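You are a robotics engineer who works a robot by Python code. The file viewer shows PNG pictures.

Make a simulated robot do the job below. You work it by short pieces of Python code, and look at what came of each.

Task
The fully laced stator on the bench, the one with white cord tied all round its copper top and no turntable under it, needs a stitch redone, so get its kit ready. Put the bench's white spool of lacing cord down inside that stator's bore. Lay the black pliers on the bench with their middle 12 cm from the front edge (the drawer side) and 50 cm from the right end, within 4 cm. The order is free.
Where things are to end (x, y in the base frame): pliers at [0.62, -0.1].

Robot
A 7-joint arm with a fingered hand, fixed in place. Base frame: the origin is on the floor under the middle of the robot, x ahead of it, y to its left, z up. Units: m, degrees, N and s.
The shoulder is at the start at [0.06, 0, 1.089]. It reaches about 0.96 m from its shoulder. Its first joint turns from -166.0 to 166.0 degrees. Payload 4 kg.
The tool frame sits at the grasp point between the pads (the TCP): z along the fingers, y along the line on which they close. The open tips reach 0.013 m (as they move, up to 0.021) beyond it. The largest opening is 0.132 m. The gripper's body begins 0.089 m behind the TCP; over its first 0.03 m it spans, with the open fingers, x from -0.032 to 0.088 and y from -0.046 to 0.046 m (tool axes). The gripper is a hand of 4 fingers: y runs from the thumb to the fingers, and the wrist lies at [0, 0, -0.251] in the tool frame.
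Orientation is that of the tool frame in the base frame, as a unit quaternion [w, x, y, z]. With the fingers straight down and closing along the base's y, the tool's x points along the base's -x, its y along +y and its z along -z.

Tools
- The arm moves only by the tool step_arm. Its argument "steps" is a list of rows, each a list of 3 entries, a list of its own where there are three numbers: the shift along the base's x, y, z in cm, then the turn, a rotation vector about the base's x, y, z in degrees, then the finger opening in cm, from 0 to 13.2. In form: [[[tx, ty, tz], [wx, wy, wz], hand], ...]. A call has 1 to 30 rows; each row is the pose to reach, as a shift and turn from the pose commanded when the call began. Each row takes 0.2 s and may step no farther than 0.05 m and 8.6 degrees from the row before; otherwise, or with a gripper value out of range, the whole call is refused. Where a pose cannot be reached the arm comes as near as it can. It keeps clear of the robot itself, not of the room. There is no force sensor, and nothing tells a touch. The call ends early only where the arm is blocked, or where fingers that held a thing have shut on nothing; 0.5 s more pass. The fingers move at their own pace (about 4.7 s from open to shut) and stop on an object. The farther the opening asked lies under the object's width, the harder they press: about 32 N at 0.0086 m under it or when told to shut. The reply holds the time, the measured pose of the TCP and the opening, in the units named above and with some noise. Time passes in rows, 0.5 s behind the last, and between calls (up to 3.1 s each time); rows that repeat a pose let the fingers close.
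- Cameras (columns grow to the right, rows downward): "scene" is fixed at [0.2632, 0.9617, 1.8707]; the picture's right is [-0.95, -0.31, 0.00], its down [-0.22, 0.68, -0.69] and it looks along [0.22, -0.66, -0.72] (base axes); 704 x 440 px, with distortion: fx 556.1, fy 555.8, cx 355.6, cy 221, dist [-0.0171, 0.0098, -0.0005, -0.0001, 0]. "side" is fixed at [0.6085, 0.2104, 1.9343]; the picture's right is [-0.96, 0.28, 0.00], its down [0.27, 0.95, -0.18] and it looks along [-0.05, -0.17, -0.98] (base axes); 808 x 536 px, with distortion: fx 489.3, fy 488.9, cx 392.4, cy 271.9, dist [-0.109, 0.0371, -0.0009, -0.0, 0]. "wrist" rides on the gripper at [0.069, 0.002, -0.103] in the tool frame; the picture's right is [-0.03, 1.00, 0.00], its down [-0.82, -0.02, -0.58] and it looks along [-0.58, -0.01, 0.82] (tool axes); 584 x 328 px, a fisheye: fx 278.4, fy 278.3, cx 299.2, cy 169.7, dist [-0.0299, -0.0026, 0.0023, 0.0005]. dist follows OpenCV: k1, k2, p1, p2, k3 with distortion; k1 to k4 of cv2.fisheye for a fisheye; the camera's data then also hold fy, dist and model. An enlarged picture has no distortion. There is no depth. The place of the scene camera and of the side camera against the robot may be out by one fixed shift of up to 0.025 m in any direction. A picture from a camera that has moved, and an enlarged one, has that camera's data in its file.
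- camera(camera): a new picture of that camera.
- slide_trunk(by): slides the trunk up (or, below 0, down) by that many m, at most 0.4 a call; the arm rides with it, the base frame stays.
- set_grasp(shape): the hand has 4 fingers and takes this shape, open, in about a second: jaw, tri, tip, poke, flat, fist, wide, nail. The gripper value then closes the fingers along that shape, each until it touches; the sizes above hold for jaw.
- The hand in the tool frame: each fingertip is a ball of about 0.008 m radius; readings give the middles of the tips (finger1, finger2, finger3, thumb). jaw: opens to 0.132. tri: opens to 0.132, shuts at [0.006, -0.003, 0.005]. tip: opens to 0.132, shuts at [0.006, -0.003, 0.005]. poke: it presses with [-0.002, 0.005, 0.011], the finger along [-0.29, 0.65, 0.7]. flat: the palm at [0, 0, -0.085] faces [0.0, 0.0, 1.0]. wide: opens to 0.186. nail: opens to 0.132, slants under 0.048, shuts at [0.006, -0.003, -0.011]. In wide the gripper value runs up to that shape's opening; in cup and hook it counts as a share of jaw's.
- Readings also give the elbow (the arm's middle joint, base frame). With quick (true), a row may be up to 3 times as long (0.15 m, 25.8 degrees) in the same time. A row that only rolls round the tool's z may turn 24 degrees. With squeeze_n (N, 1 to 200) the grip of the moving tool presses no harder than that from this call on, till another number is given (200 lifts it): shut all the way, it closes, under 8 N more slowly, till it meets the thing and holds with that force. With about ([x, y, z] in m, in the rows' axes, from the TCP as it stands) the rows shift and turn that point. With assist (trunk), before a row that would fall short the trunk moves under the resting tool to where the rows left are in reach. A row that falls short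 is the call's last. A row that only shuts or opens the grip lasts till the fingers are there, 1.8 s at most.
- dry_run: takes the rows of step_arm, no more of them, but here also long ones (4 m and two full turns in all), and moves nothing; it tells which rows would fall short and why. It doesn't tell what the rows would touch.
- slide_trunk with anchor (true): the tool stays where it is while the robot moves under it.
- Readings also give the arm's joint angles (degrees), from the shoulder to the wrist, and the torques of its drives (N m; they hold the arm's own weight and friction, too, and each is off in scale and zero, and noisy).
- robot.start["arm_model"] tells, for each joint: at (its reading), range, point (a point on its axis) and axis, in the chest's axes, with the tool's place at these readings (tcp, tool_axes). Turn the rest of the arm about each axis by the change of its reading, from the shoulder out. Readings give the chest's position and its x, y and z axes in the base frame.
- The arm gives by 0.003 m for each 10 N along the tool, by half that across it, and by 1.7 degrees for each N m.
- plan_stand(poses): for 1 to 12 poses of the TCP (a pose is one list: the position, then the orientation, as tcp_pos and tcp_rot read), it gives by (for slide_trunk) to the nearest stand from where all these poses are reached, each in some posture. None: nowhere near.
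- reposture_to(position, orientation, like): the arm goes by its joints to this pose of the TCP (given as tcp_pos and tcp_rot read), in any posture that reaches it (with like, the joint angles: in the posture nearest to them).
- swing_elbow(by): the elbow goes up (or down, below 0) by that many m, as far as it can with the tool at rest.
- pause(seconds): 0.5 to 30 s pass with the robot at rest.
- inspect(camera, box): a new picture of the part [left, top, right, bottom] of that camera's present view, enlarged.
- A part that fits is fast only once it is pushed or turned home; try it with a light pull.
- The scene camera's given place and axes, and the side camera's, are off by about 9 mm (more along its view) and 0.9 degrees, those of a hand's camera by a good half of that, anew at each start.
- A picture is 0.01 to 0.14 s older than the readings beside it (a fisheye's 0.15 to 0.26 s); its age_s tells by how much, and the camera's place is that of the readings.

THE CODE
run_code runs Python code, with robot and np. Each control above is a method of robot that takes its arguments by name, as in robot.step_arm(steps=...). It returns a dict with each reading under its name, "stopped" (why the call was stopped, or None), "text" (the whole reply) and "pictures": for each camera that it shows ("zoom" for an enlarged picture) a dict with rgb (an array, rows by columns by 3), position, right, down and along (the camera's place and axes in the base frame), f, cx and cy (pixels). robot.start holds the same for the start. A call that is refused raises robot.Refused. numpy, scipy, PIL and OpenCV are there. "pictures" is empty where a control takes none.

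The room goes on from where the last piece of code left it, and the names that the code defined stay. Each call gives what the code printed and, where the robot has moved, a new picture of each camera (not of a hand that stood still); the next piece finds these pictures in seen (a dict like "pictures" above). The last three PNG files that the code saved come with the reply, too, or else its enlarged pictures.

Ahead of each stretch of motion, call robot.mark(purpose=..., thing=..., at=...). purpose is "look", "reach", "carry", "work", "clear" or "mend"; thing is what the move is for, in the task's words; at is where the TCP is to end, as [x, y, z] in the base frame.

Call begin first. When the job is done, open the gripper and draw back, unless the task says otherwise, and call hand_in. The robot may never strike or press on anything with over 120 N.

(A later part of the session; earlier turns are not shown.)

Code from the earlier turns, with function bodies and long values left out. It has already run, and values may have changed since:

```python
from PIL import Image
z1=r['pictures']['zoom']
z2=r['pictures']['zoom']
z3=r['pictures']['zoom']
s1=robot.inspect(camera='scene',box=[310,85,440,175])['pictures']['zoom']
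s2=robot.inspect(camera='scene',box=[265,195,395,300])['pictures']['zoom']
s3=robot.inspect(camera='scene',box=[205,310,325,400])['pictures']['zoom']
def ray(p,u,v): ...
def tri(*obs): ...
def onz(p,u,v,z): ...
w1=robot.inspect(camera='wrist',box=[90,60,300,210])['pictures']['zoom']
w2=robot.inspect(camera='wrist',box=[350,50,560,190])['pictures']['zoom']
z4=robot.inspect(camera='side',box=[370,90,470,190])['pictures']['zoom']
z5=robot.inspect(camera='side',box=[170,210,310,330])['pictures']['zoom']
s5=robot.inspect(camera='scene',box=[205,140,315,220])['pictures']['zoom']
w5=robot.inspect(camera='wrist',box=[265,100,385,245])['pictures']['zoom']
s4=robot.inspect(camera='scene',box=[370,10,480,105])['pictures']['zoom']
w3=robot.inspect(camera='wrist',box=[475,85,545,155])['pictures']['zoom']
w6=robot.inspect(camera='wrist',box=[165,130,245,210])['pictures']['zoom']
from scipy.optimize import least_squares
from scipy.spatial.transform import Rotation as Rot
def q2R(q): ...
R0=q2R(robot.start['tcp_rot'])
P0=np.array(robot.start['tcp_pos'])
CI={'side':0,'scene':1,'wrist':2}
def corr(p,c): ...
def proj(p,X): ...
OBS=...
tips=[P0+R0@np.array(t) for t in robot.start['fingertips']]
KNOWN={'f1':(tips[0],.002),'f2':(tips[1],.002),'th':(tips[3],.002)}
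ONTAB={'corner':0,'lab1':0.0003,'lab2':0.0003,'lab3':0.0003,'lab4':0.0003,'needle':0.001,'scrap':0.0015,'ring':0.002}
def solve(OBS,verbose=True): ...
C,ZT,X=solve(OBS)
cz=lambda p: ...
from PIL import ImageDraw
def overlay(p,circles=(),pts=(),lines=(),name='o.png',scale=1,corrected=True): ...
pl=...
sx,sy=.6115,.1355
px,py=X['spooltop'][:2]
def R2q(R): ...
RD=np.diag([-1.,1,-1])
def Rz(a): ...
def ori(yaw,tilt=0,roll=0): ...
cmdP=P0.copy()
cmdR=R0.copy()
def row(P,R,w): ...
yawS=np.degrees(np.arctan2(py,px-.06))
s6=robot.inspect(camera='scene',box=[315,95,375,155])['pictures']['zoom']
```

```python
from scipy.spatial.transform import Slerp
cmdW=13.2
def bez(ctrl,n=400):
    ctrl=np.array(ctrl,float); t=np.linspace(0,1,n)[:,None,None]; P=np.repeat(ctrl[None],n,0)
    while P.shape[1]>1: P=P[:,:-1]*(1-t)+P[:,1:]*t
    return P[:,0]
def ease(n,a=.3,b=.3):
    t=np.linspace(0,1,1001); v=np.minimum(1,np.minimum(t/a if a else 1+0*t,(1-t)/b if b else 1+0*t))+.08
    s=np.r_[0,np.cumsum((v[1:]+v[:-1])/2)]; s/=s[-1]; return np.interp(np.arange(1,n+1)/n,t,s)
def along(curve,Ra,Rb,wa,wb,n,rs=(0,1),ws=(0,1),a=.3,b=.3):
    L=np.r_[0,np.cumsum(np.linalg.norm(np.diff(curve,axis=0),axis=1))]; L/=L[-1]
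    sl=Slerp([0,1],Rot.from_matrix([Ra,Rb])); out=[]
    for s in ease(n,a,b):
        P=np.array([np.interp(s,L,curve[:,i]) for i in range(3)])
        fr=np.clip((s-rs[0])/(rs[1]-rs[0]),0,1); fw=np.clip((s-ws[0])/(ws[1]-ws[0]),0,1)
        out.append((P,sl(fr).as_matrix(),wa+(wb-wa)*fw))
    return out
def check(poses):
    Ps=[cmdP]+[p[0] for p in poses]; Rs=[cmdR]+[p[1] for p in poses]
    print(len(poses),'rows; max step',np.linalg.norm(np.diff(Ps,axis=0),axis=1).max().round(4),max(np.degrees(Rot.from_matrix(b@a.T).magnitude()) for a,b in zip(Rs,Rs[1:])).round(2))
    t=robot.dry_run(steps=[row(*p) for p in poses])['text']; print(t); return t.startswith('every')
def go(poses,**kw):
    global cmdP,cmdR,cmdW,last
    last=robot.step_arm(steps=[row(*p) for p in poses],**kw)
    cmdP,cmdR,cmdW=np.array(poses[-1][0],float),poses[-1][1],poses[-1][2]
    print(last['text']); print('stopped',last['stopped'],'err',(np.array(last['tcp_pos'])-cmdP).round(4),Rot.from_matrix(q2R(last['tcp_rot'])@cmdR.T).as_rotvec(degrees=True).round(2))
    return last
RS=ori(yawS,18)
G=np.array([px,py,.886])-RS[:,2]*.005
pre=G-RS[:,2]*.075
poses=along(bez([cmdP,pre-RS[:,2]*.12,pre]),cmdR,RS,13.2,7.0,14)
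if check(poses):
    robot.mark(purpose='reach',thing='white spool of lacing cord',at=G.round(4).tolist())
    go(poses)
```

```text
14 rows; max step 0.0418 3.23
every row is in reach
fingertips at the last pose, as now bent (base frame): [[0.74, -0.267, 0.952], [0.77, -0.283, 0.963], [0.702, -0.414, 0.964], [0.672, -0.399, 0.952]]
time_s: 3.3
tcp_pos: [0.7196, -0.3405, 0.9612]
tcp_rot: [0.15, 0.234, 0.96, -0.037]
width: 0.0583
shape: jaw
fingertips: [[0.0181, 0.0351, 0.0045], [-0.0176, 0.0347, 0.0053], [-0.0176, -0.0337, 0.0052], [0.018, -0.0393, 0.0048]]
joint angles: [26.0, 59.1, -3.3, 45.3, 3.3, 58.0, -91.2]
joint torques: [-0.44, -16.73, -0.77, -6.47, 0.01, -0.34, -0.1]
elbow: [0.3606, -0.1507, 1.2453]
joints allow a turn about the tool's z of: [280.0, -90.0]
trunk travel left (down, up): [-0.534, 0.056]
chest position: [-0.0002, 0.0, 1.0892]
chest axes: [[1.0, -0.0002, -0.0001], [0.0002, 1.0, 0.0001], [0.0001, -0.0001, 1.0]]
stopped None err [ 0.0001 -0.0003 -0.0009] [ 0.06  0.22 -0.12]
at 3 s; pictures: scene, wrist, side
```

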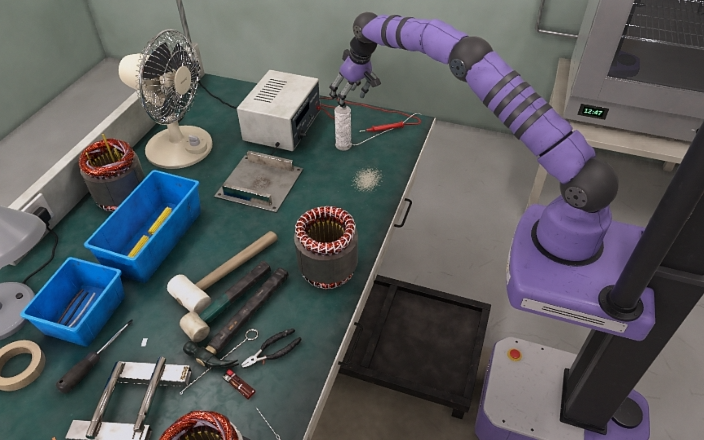

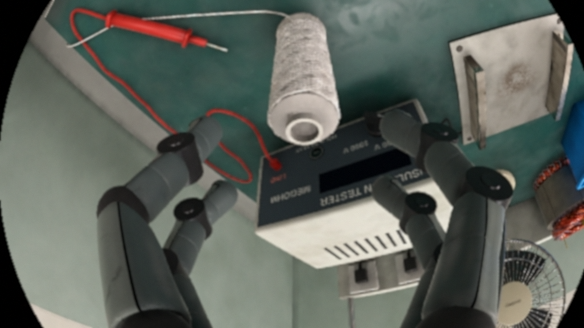

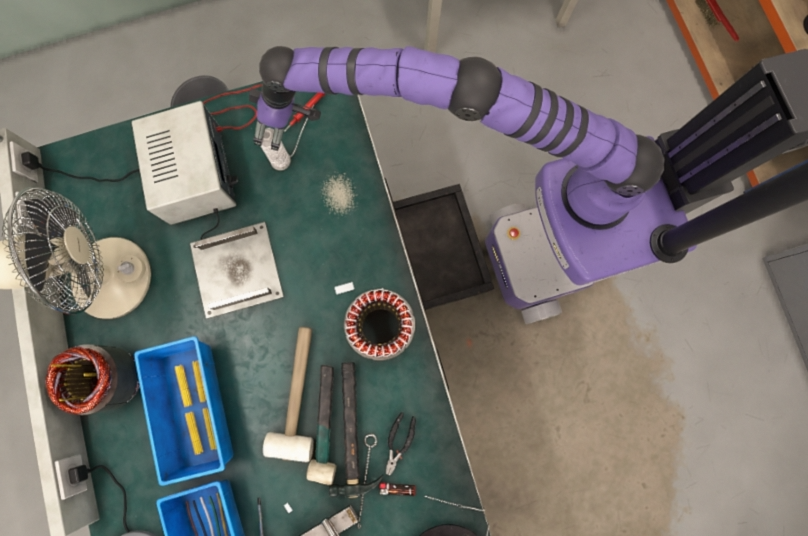

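```python
def zoom(cam,box):
    r=robot.inspect(camera=cam,box=box); z=r['pictures']['zoom']; z['cam']=cam; z['Rt']=q2R(r.get('tcp_rot',last['tcp_rot'])); z['r']={k:v for k,v in r.items() if k!='pictures'}; return z
w7=zoom('wrist',[200,0,400,170]); print(w7['r']); print({k:v for k,v in w7.items() if k not in('rgb','r')})
s7=zoom('scene',[310,50,400,135])
z7=zoom('side',[235,90,325,175])
wf1=seen['wrist']; wf1['cam']='wrist'; wf1['Rt']=w7['Rt']
print(proj(cz(w7),X['spooltop']),proj(cz(w7),X['probetip']),proj(cz(wf1),X['hole1']))
```

```text
{'stopped': None, 'text': '2.36 times; it has an f, cx and cy of its own', '2.36 times; it has an f, cx and cy of its own': ''}
{'position': array([ 0.6344, -0.2929,  1.0375]), 'right': array([0.4812, 0.8766, 0.0087]), 'down': array([ 0.5242, -0.2957,  0.7986]), 'along': array([ 0.7026, -0.3797, -0.6019]), 'f': 657.5, 'cx': 289.1, 'cy': 539.7, 'age_s': 0.195, 'cam': 'wrist', 'Rt': array([[-8.45522757e-01,  4.60276438e-01,  2.70623110e-01],
       [ 4.38081432e-01,  8.87775251e-01, -1.41208228e-01],
       [-3.05247319e-01, -8.39811043e-04, -9.52272739e-01]])}
[306.01526899 447.82332498] [100.95648432 224.09463851] [461.4951191   48.06856915]
at 3 s; pictures: 031_zoom.png, 032_zoom.png, 033_zoom.png
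```

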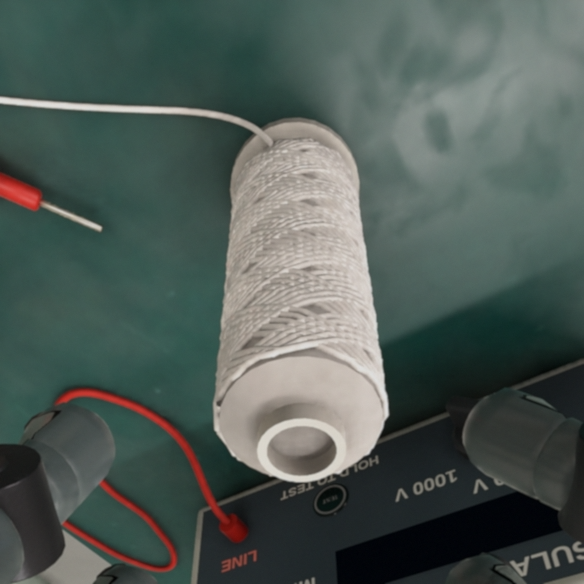

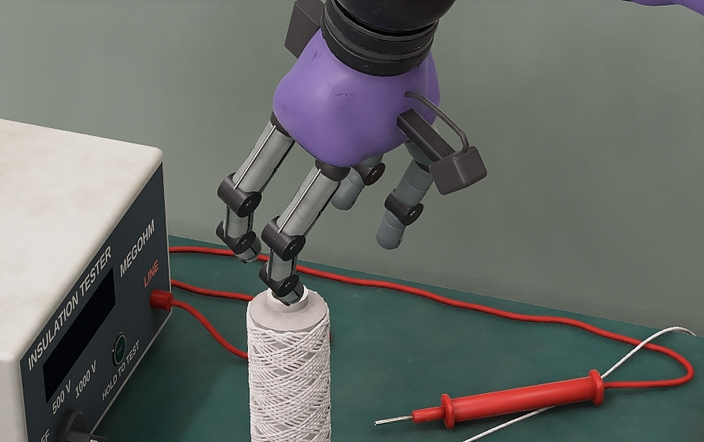

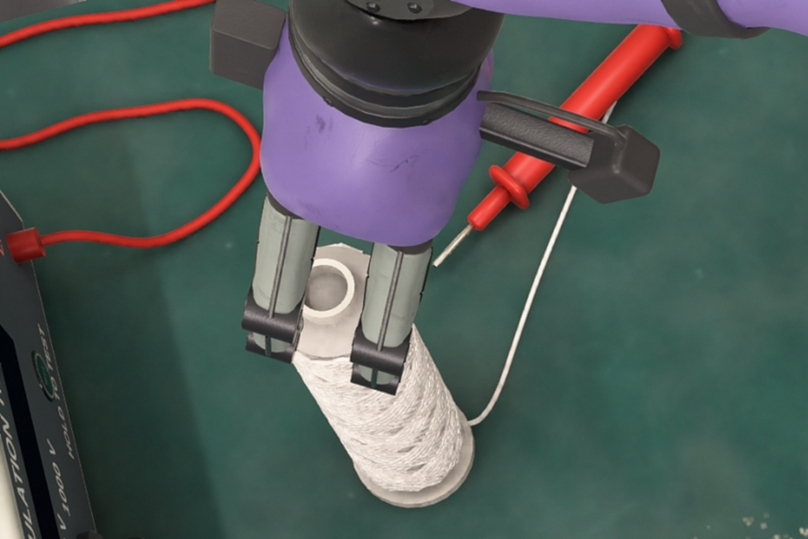

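```python
OBS['spooltop'].append((w7,302,449)); OBS['probetip'].append((w7,101,229))
C,ZT,X=solve(OBS,False); print(ZT,X['spooltop'],X['pivot'],C.reshape(3,6).round(4))
Pt=np.array(last['tcp_pos']); Rt=q2R(last['tcp_rot'])
def ontoolx(p,u,v,x):
    o,d=ray(cz(p),u,v); o=Rt.T@(o-Pt); d=Rt.T@d; return (o+d*(x-o[0])/d[0]).round(4)
for x in (.026,.028,.030):
    print(x,'scene mid',ontoolx(s7,297,243,x),'dist',ontoolx(s7,291,281,x),'wrist mid',ontoolx(wf1,485,181,x),'dist',ontoolx(wf1,437,131,x),ontoolx(wf1,176,143,x))
for a,b in [((s7,297,243),(wf1,485,181)),((s7,291,281),(wf1,437,131)),((s7,417,211),(wf1,176,143))]:
    Y,e=tri((cz(a[0]),)+a[1:],(cz(b[0]),)+b[1:]); print((Rt.T@(Y-Pt)).round(4),e)
w8=zoom('wrist',[350,90,530,250])
s8=zoom('scene',[285,200,365,270])
tp=[Pt+Rt@np.array(t) for t in last['fingertips']]
overlay(w8,pts=tp,name='a.png',scale=2)
overlay(wf1,pts=tp,name='b.png',scale=2)
sx,sy,sz=tri((cz(z2),399.5,260),(cz(s2),332,146))[0]; print(sx,sy,sz)
overlay(s8,[(sx,sy,.884,.078),(sx,sy,.884,.045),(sx,sy,.917,.06),(sx,sy,.905,.049),(sx,sy,.905,.071)],name='c.png',scale=2)
```

```text
0.7610393906886852 [ 0.74277711 -0.35358598  0.91104913] [0.67164103 0.44804583 0.77219188] [[-0.0099  0.017   0.0167 -0.0071 -0.0047 -0.001 ]
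 [-0.0199  0.0184  0.007  -0.003  -0.0041  0.0129]
 [ 0.0011 -0.0041  0.0006  0.0039  0.0057  0.0115]]
0.026 scene mid [ 0.026   0.0517 -0.0488] dist [ 0.026   0.0478 -0.0162] wrist mid [ 0.026   0.053  -0.0466] dist [ 0.026   0.0497 -0.0146] [ 0.026  -0.0487 -0.0181]
0.028 scene mid [ 0.028   0.0544 -0.0522] dist [ 0.028   0.0505 -0.0197] wrist mid [ 0.028   0.0506 -0.049 ] dist [ 0.028   0.0474 -0.0185] [ 0.028  -0.0465 -0.0219]
0.03 scene mid [ 0.03    0.0571 -0.0555] dist [ 0.03    0.0531 -0.0232] wrist mid [ 0.03    0.0482 -0.0515] dist [ 0.03    0.0451 -0.0224] [ 0.03   -0.0444 -0.0256]
[ 0.0264  0.0517 -0.0482] [0.0007, 0.0007]
[ 0.0267  0.0484 -0.0169] [0.0003, 0.0003]
[ 0.0273 -0.0474 -0.0203] [0.0001, 0.0001]
0.6104 0.1374 0.9037
at 3 s; pictures: a.png, b.png, c.png
```

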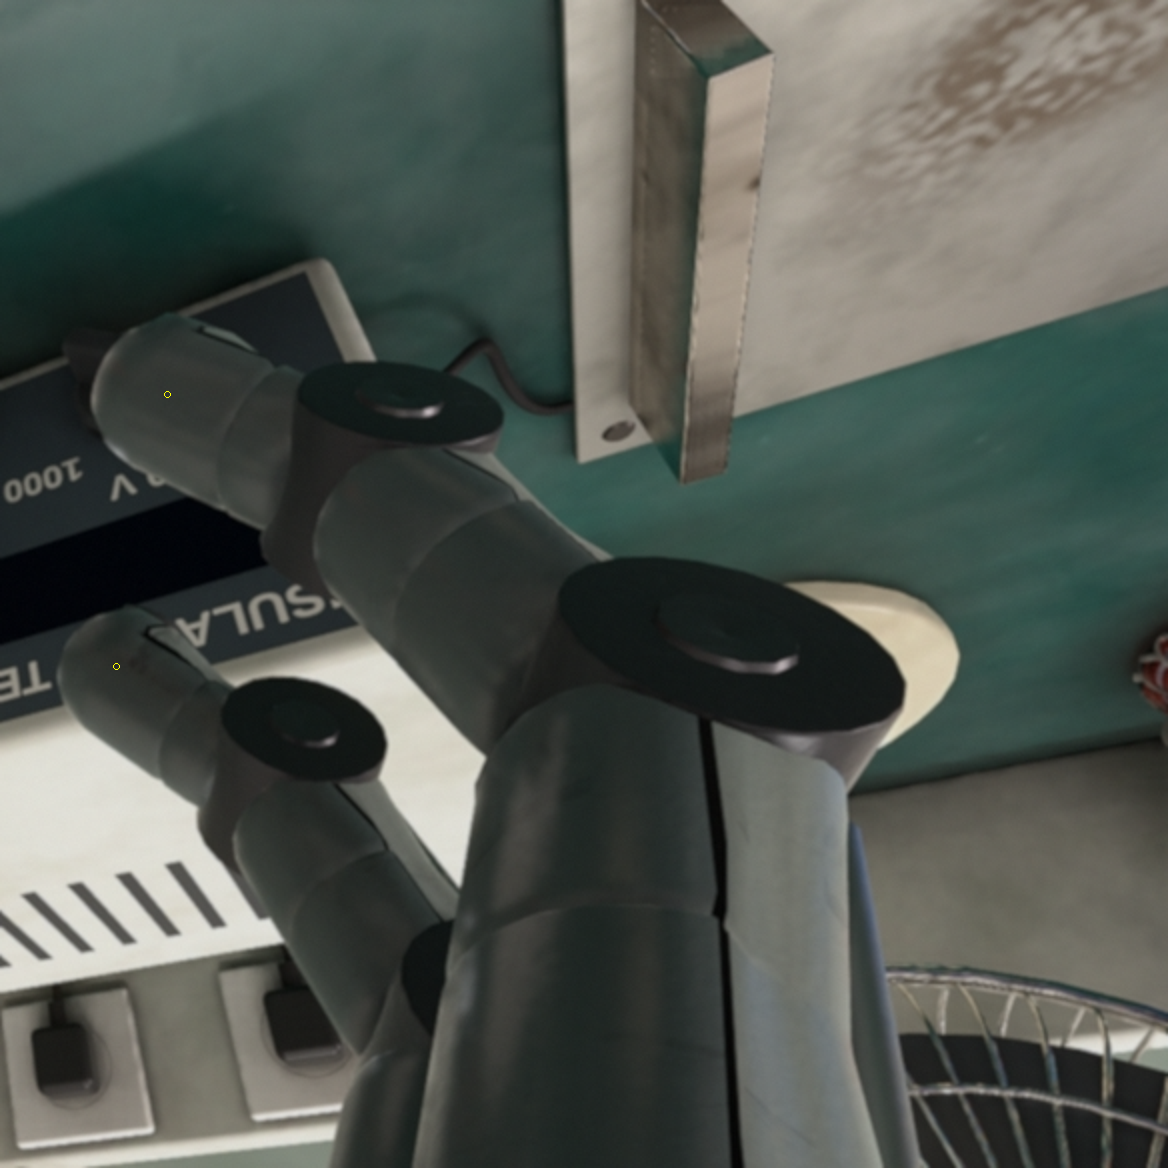

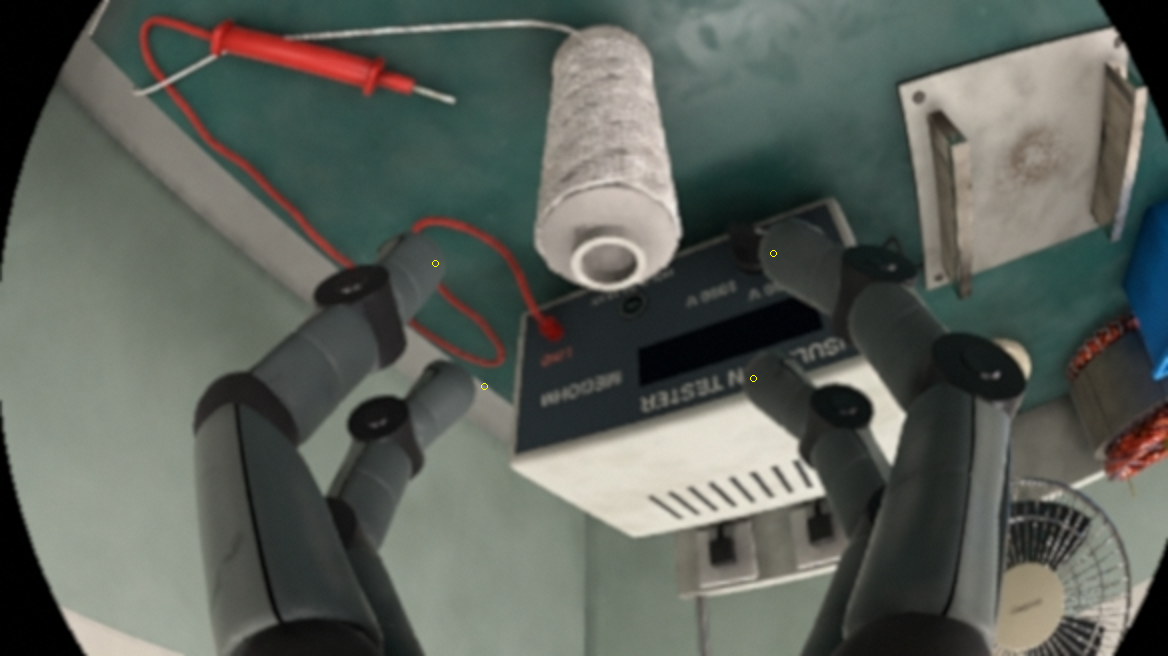

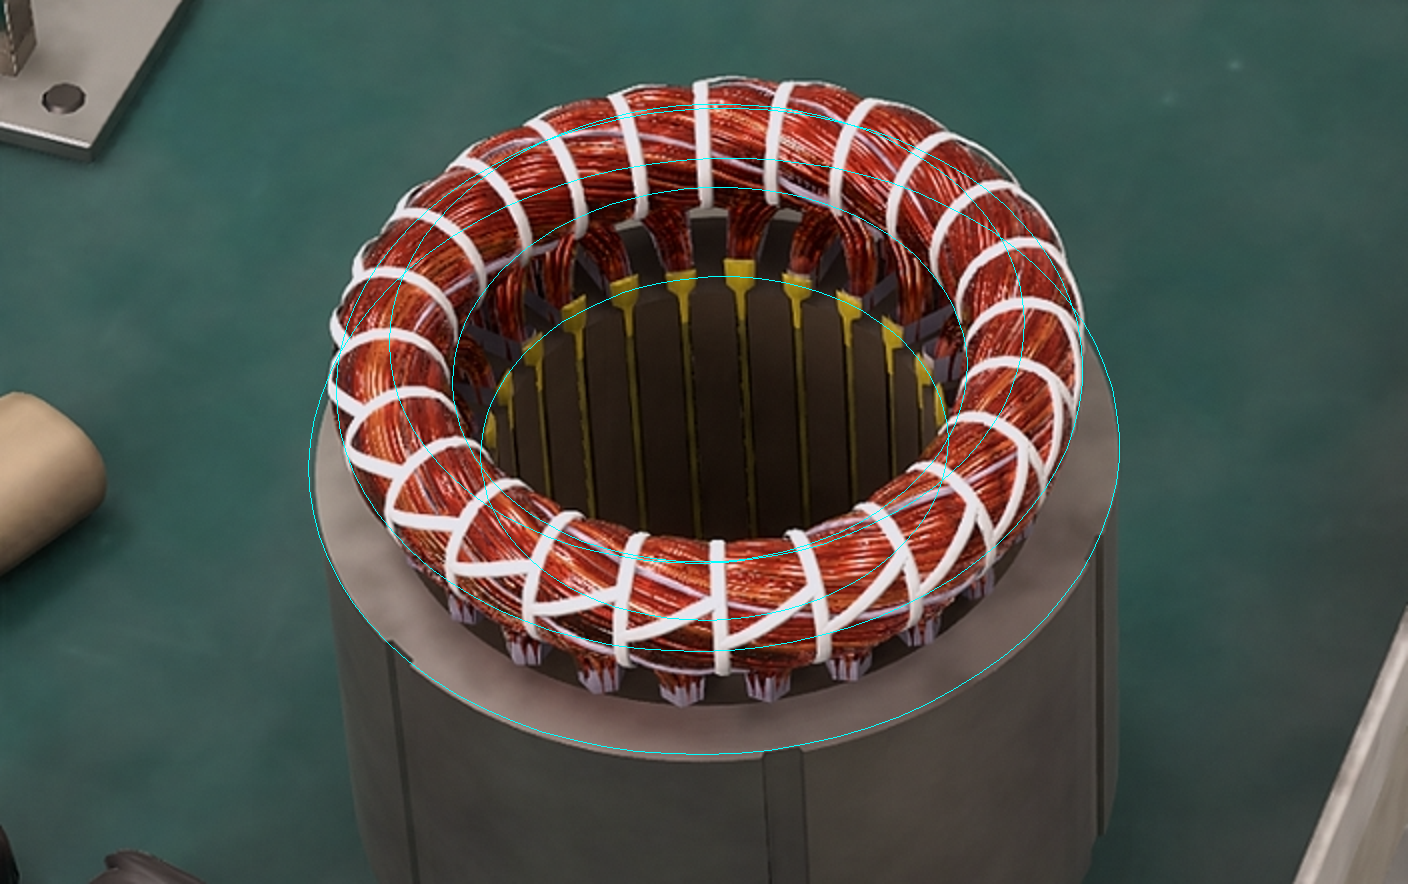

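```python
def finger_pts(ty):
    pts=[]
    for x in(.018,-.018):
        for s in(1,-1):
            a=np.array([x,s*ty,.005]); b=np.array([x,s*(.0484+(ty-.038)*.72),-.016]); c=np.array([x,s*(.052+(ty-.038)*.35),-.047])
            pts+= [a+(b-a)*t for t in np.linspace(0,1,10)]+[b+(c-b)*t for t in np.linspace(0,1,10)]
    return np.array(pts)
def clear(P,R,ty,model):
    W=P+finger_pts(ty)@R.T; r=np.hypot(W[:,0],W[:,1]); z=W[:,2]
    if model=='torus': d=np.minimum(np.hypot(r-.06,z-.904)-.0115,np.hypot(np.maximum(.045-r,0),np.maximum(z-.883,0)))
    else: d=np.hypot(np.maximum(.046-r,0),np.maximum(z-.915,0))
    return d.min()-.0085
for tilt,back in[(0,0),(15,0),(18,0),(15,5),(15,8)]:
  for ty in(.0265,.031):
    for model in('torus','box'):
        zc=.894-.018*np.sin(np.radians(tilt)); best=None
        R=ori(0,tilt-back); ax=np.array([np.sin(np.radians(back)),0,np.cos(np.radians(back))])
        for dz in np.arange(0,.04,.001):
            for dx in np.arange(-.014,.0141,.001):
                M=np.array([dx,0,.761+dz+.026*np.sin(np.radians(back))])+ax*(zc-.761)
                if clear(M-R[:,2]*.005,R,ty,model)>0: best=(round(dz,3),round(dx,3)); break
            if best:break
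        print(tilt,back,ty,model,best)
for t in (14,15,16):
    R=ori(yawS,t); M=np.array([.7428,-.3536,.889])
    print(t,robot.dry_run(steps=[row(M-R[:,2]*.04,ori(yawS,(t+18)/2),7),row(M-R[:,2]*.005,R,7)])['text'])
```

```text
0 0 0.0265 torus (np.float64(0.002), np.float64(-0.001))
0 0 0.0265 box (np.float64(0.014), np.float64(-0.0))
0 0 0.031 torus (np.float64(0.007), np.float64(-0.0))
0 0 0.031 box (np.float64(0.02), np.float64(-0.0))
15 0 0.0265 torus (np.float64(0.008), np.float64(0.01))
15 0 0.0265 box (np.float64(0.021), np.float64(0.007))
15 0 0.031 torus (np.float64(0.014), np.float64(0.008))
15 0 0.031 box (np.float64(0.027), np.float64(0.005))
18 0 0.0265 torus (np.float64(0.01), np.float64(0.011))
18 0 0.0265 box (np.float64(0.022), np.float64(0.009))
18 0 0.031 torus (np.float64(0.016), np.float64(0.009))
18 0 0.031 box (np.float64(0.028), np.float64(0.007))
15 5 0.0265 torus (np.float64(0.006), np.float64(-0.005))
15 5 0.0265 box (np.float64(0.018), np.float64(-0.006))
15 5 0.031 torus (np.float64(0.012), np.float64(-0.007))
15 5 0.031 box (np.float64(0.024), np.float64(-0.007))
15 8 0.0265 torus (np.float64(0.005), np.float64(-0.014))
15 8 0.0265 box (np.float64(0.017), np.float64(-0.014))
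15 8 0.031 torus (np.float64(0.01), np.float64(-0.014))
15 8 0.031 box (np.float64(0.024), np.float64(-0.014))
14 would fall short: row 2 (row 2: the arm is stretched; short by 0.009 m and 1.0 degrees; no clear posture reaches the last pose from here; it does with the tool turned by [-7.0, -13.0, 0.0] degrees about the base axes; with assist the robot looks for a place from which the rows are in reach)
fingertips at the last pose, as now bent (base frame): [[0.745, -0.311, 0.885], [0.776, -0.327, 0.894], [0.741, -0.396, 0.894], [0.709, -0.382, 0.885]]
15 every row is in reach
fingertips at the last pose, as now bent (base frame): [[0.745, -0.311, 0.885], [0.776, -0.327, 0.894], [0.74, -0.396, 0.894], [0.709, -0.382, 0.885]]
16 every row is in reach
fingertips at the last pose, as now bent (base frame): [[0.745, -0.311, 0.885], [0.776, -0.327, 0.894], [0.74, -0.396, 0.895], [0.709, -0.382, 0.885]]
at 3 s; pictures: scene, wrist, side
```

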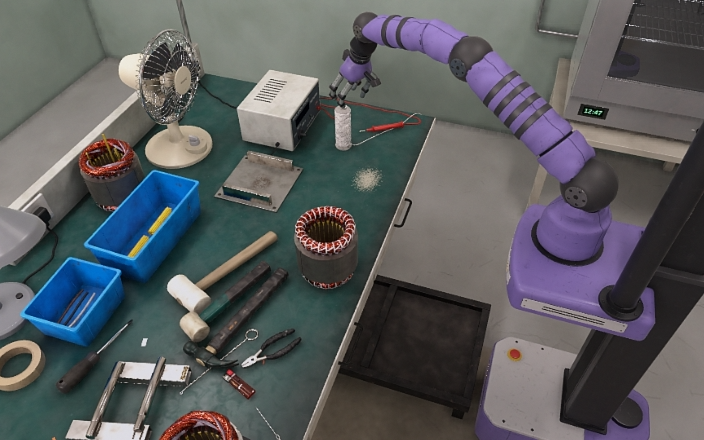

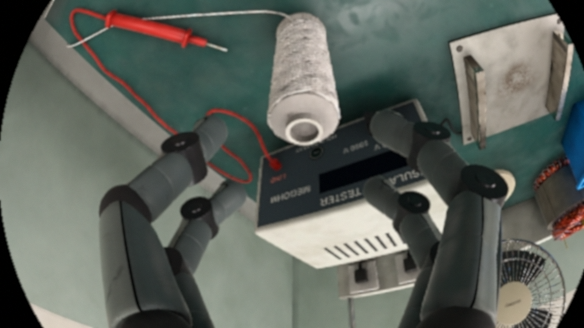

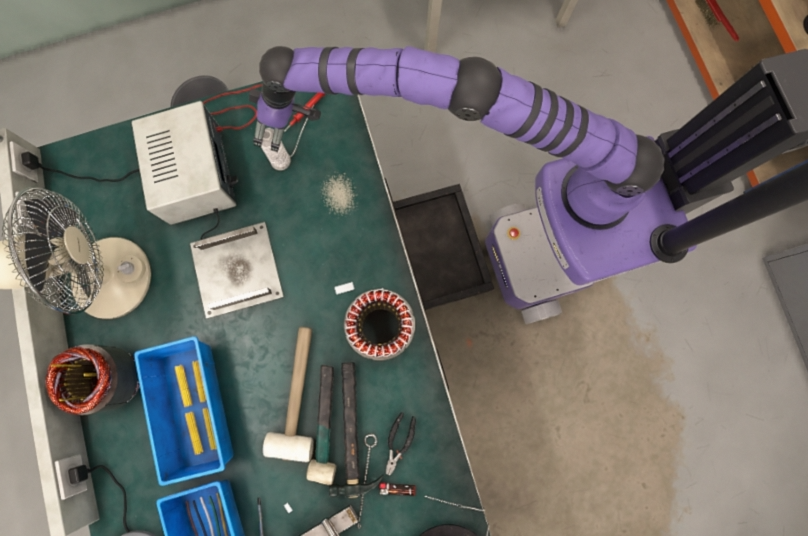

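```python
RS=ori(yawS,16); M=np.array([.7428,-.3536,.8885]); G=M-RS[:,2]*.005
poses=along(bez([cmdP,G+[-.004,.002,.035],G]),cmdR,RS,7,7,6,rs=(.3,1))
poses+=[(G,RS,0)]
if check(poses):
    robot.mark(purpose='reach',thing='white spool of lacing cord',at=G.round(4).tolist())
    go(poses,squeeze_n=15)
    s9=zoom('scene',[305,75,395,160]); w9=zoom('wrist',[170,0,430,240])
```

```text
7 rows; max step 0.0171 0.66
every row is in reach
fingertips at the last pose, as now bent (base frame): [[0.745, -0.311, 0.884], [0.776, -0.327, 0.894], [0.74, -0.396, 0.894], [0.709, -0.382, 0.884]]
time_s: 7.9
tcp_pos: [0.7399, -0.3536, 0.893]
tcp_rot: [0.136, 0.234, 0.962, -0.035]
width: 0.0303
shape: jaw
fingertips: [[0.0179, 0.0233, 0.0058], [-0.018, 0.0236, 0.0052], [-0.0174, -0.0223, 0.0052], [0.0191, -0.021, 0.0051]]
joint angles: [26.6, 73.6, -3.1, 26.8, 3.0, 63.6, -90.7]
joint torques: [-0.15, -18.7, -0.37, -7.51, -0.02, -0.39, -0.02]
elbow: [0.3851, -0.1662, 1.159]
joints allow a turn about the tool's z of: [270.0, -80.0]
trunk travel left (down, up): [-0.534, 0.056]
chest position: [0.0001, 0.0, 1.0892]
chest axes: [[1.0, -0.0002, -0.0004], [0.0002, 1.0, 0.0001], [0.0004, -0.0001, 1.0]]
stopped None err [-0.0017 -0.0006 -0.0003] [-0.25 -0.03 -0.08]
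at 8 s; pictures: scene, wrist, side, 042_zoom.png, 043_zoom.png
```

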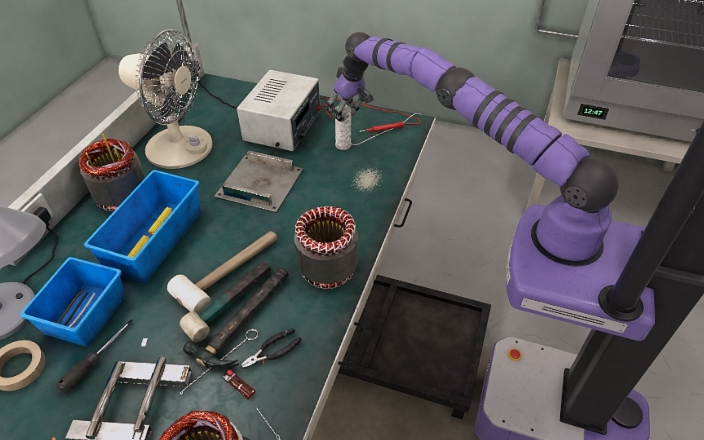

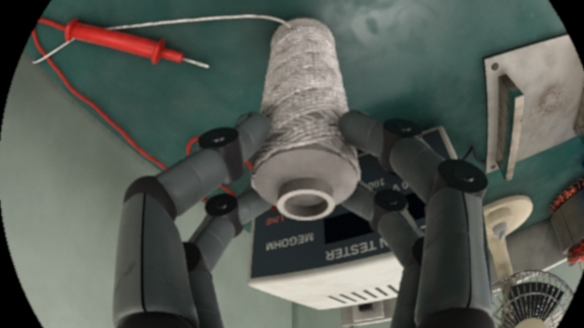

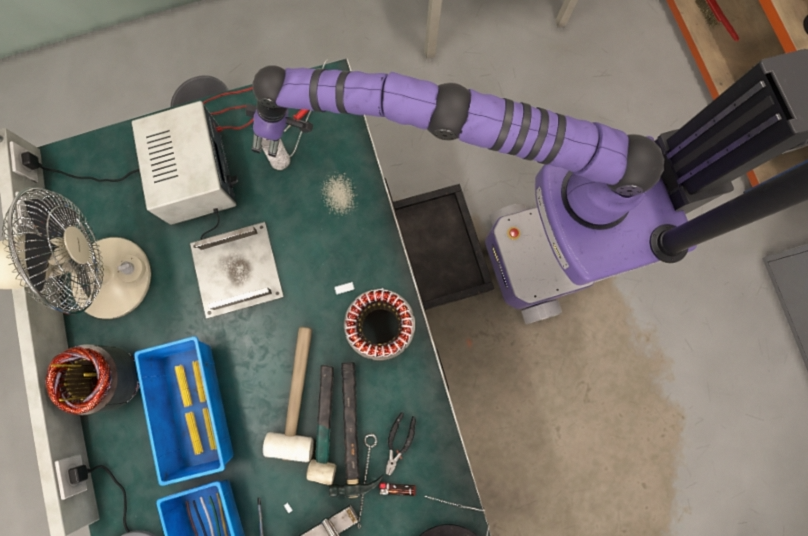

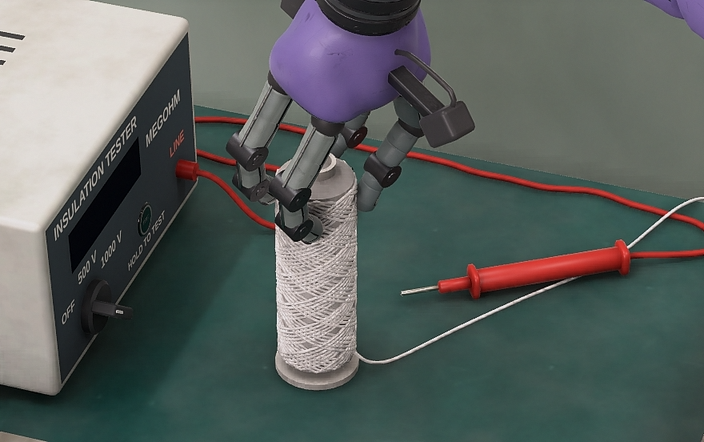

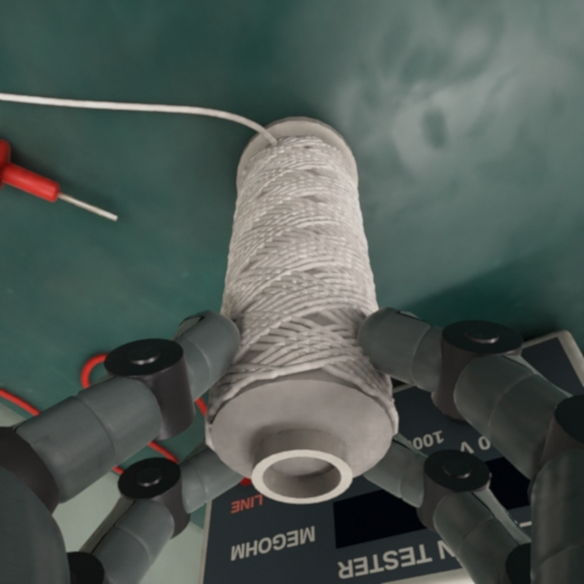

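```python
GP=np.array(last['tcp_pos']); GR=q2R(last['tcp_rot'])
P1=G+[-.04,.035,.105]
poses=along(bez([cmdP,G+[-.006,.003,.06],P1]),cmdR,ori(yawS+2,16),0,0,7,rs=(.3,1))
if check(poses):
    robot.mark(purpose='carry',thing='white spool of lacing cord',at=[.616,.139,.903])
    go(poses)
    s10=zoom('scene',[300,40,450,170]); w10=zoom('wrist',[170,0,430,240])
```

```text
7 rows; max step 0.0238 0.57
every row is in reach
fingertips at the last pose, as now bent (base frame): [[0.697, -0.29, 0.989], [0.729, -0.304, 0.999], [0.709, -0.346, 0.999], [0.677, -0.33, 0.989]]
time_s: 9.9
tcp_pos: [0.7024, -0.3188, 0.9989]
tcp_rot: [0.135, 0.216, 0.966, -0.033]
width: 0.0303
shape: jaw
fingertips: [[0.0179, 0.0233, 0.0058], [-0.018, 0.0236, 0.0052], [-0.0174, -0.0223, 0.0052], [0.0191, -0.021, 0.0051]]
joint angles: [25.4, 52.8, -2.3, 50.8, 2.3, 60.4, -92.2]
joint torques: [-0.03, -16.8, -0.34, -7.41, 0.01, -0.2, -0.01]
elbow: [0.3469, -0.1381, 1.2845]
joints allow a turn about the tool's z of: [280.0, -90.0]
trunk travel left (down, up): [-0.534, 0.056]
chest position: [0.0002, 0.0, 1.0892]
chest axes: [[1.0, -0.0002, -0.0005], [0.0002, 1.0, 0.0001], [0.0005, -0.0001, 1.0]]
stopped None err [ 0.0008 -0.0008  0.0006] [-0.27  0.15  0.04]
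at 10 s; pictures: scene, wrist, side, 047_zoom.png, 048_zoom.png
```

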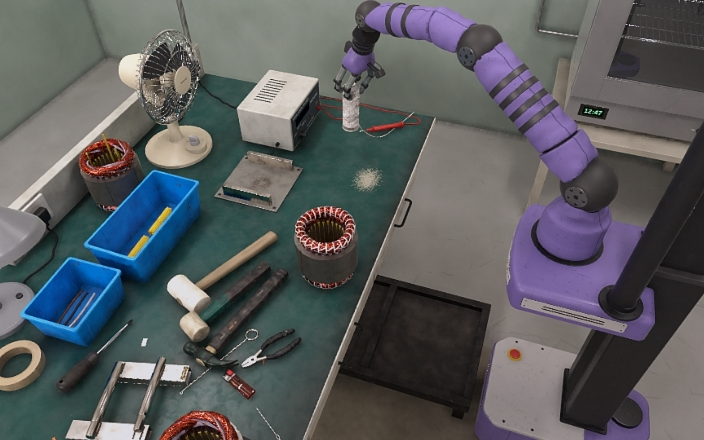

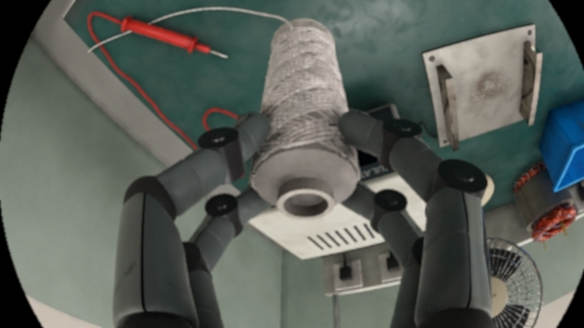

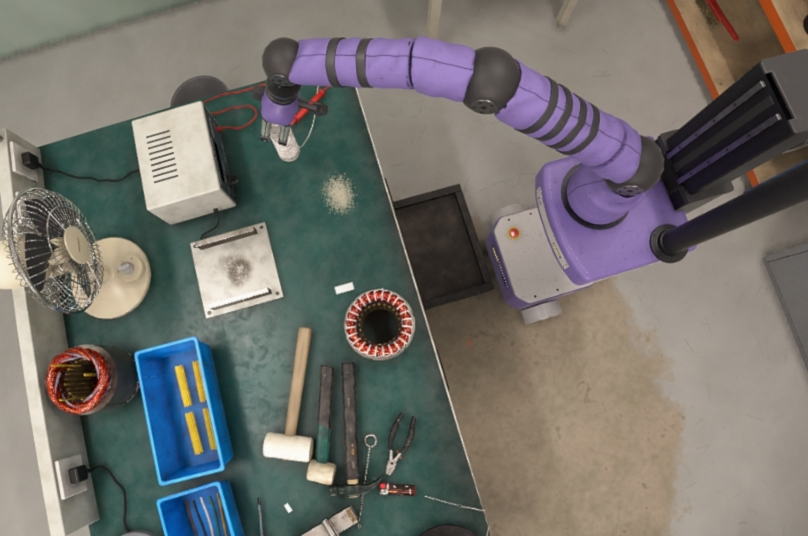

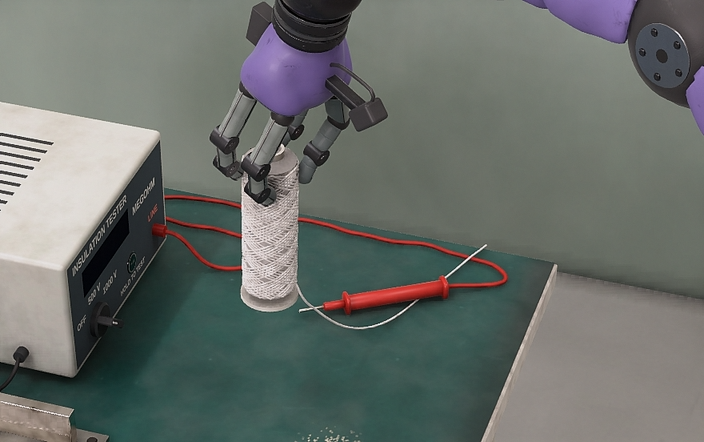

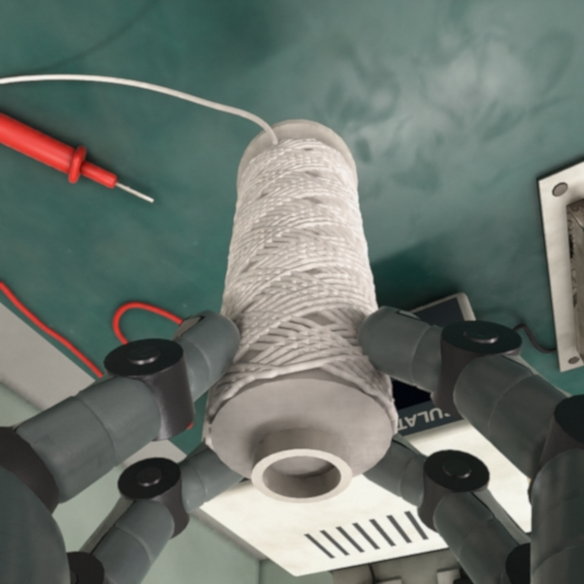

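```python
print('probe tip expected',proj(cz(s10),X['probetip']))
# spool in the tool frame
topT=GR.T@(X['spooltop']-GP); baseT=GR.T@(np.r_[X['spooltop'][:2],ZT]-GP)
Pn=np.array(last['tcp_pos']); Rn=q2R(last['tcp_rot'])
print('top',proj(cz(w10),Pn+Rn@topT),'seen 301,472',topT,baseT)
yawB=14; RB=ori(yawB,16); S=np.array([.6102,.1380])
P2=np.r_[S+.004*Rz(yawB)[:2,0],.945]-RB@baseT; print(P2)
poses=along(bez([cmdP,cmdP+[-.05,.12,.10],P2+[.01,-.16,.05],P2+[0,-.02,.03],P2]),cmdR,RB,0,0,20,a=.35)
if check(poses):
    robot.mark(purpose='carry',thing='white spool of lacing cord',at=[.616,.139,.903])
    go(poses)
    s11=zoom('scene',[250,90,450,300]); w11=zoom('wrist',[170,0,430,240]); z11=zoom('side',[290,230,460,400])
```

```text
probe tip expected [299.01309596 310.38876677]
top [308.01591275 484.98345143] seen 301,472 [-0.00746824  0.00126862 -0.01663325] [0.03424436 0.0018225  0.12745934]
[0.61237311 0.13666352 1.0769608 ]
20 rows; max step 0.0353 2.81
every row is in reach
fingertips at the last pose, as now bent (base frame): [[0.591, 0.155, 1.068], [0.625, 0.165, 1.078], [0.636, 0.12, 1.078], [0.601, 0.112, 1.068]]
time_s: 14.8
tcp_pos: [0.6122, 0.136, 1.0784]
tcp_rot: [0.14, -0.12, 0.983, 0.017]
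width: 0.0308
shape: jaw
fingertips: [[0.0179, 0.0233, 0.0058], [-0.018, 0.0236, 0.0052], [-0.0174, -0.0223, 0.0052], [0.0191, -0.021, 0.0051]]
joint angles: [-6.0, 23.4, 10.7, 90.0, -5.9, 50.9, -85.6]
joint torques: [0.36, -12.01, 0.91, -7.42, 0.05, -0.39, -0.04]
elbow: [0.2401, 0.0252, 1.4152]
joints allow a turn about the tool's z of: [300.0, -120.0]
trunk travel left (down, up): [-0.534, 0.056]
chest position: [-0.0, 0.0001, 1.0895]
chest axes: [[1.0, -0.0002, -0.0003], [0.0002, 1.0, 0.0], [0.0003, 0.0, 1.0]]
stopped None err [-0.0002 -0.0007  0.0014] [ 0.04 -0.21 -0.08]
at 15 s; pictures: scene, wrist, side, 052_zoom.png, 053_zoom.png, 054_zoom.png
```

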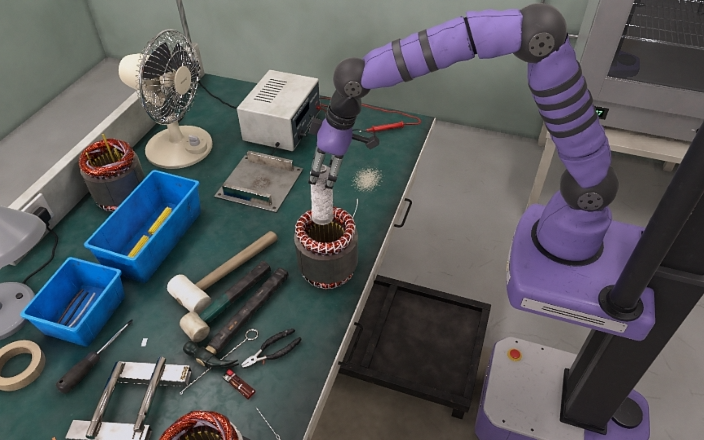

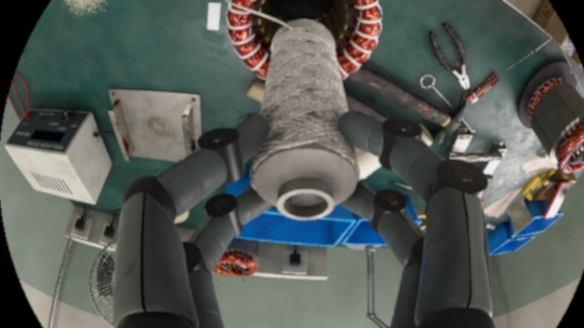

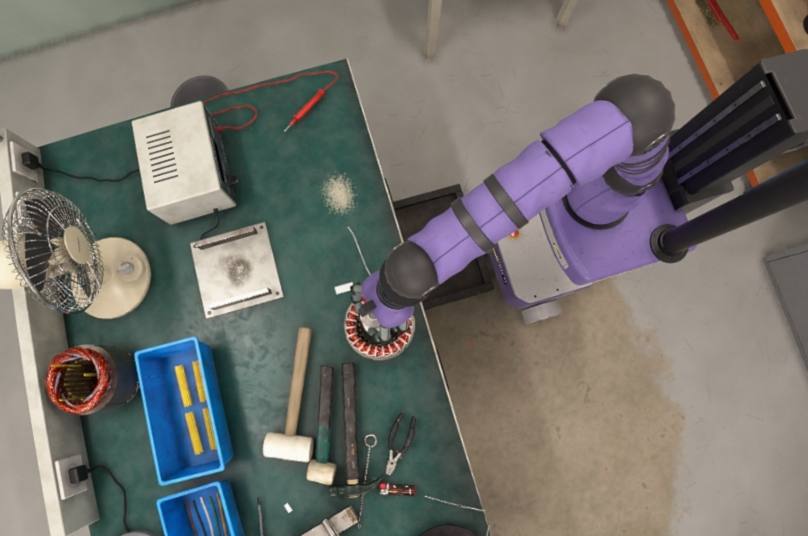

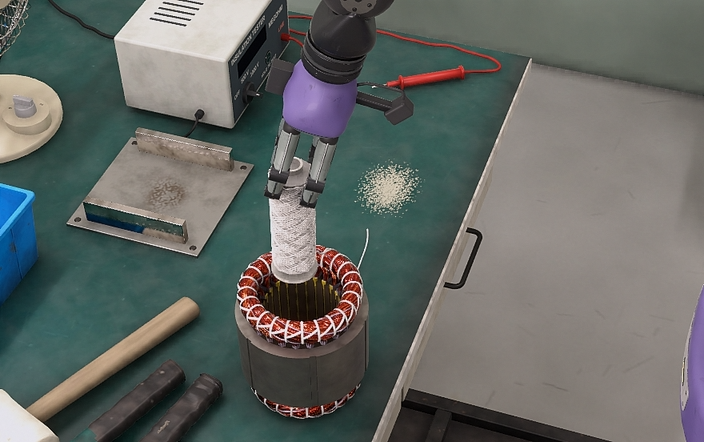

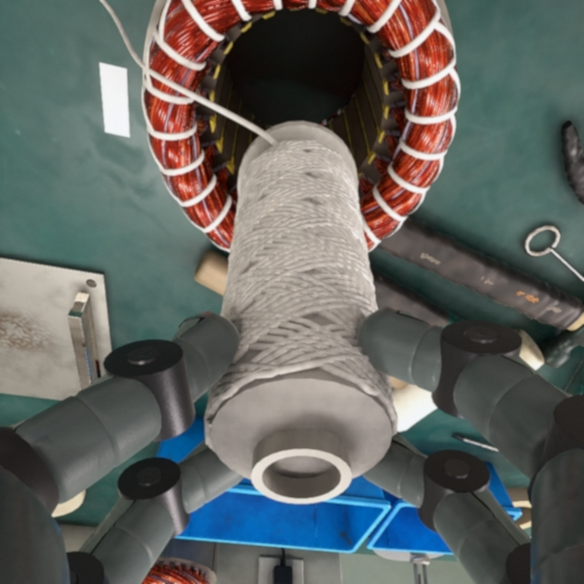

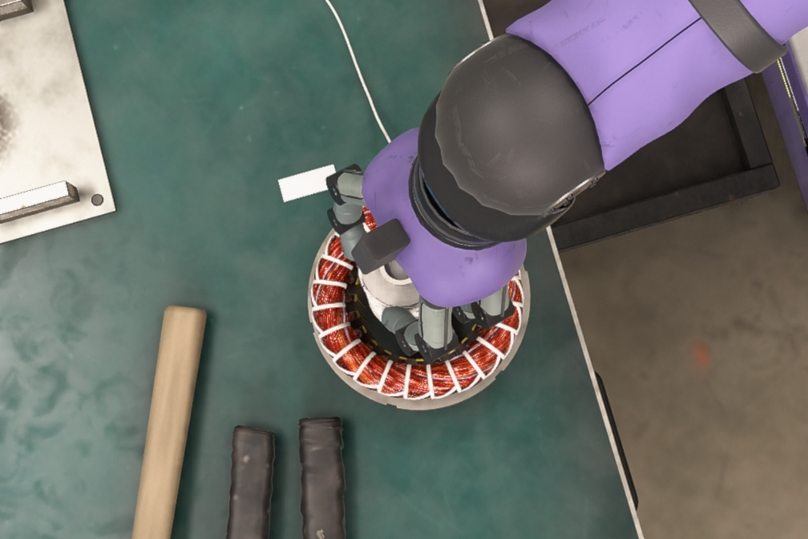

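```python
w12=zoom('wrist',[405,10,515,115])
Pn=np.array(last['tcp_pos']); Rn=q2R(last['tcp_rot'])
b=Pn+Rn@baseT; t=Pn+Rn@topT
overlay(w11,[(*S,.904,.0715),(*S,.904,.0485),(*S,.883,.045),(*b,.025),(*t,.012)],pts=[X[k] for k in('lab1','lab2','lab3','lab4','hole2','ring')],name='a.png',scale=2)
overlay(w12,pts=[X[k] for k in('pivot','ring','scrap')],name='b.png',scale=2)
overlay(s11,[(*S,.904,.0715),(*b,.025),(*t,.012)],name='c.png',scale=2)
```

```text
at 15 s; pictures: a.png, b.png, c.png
```

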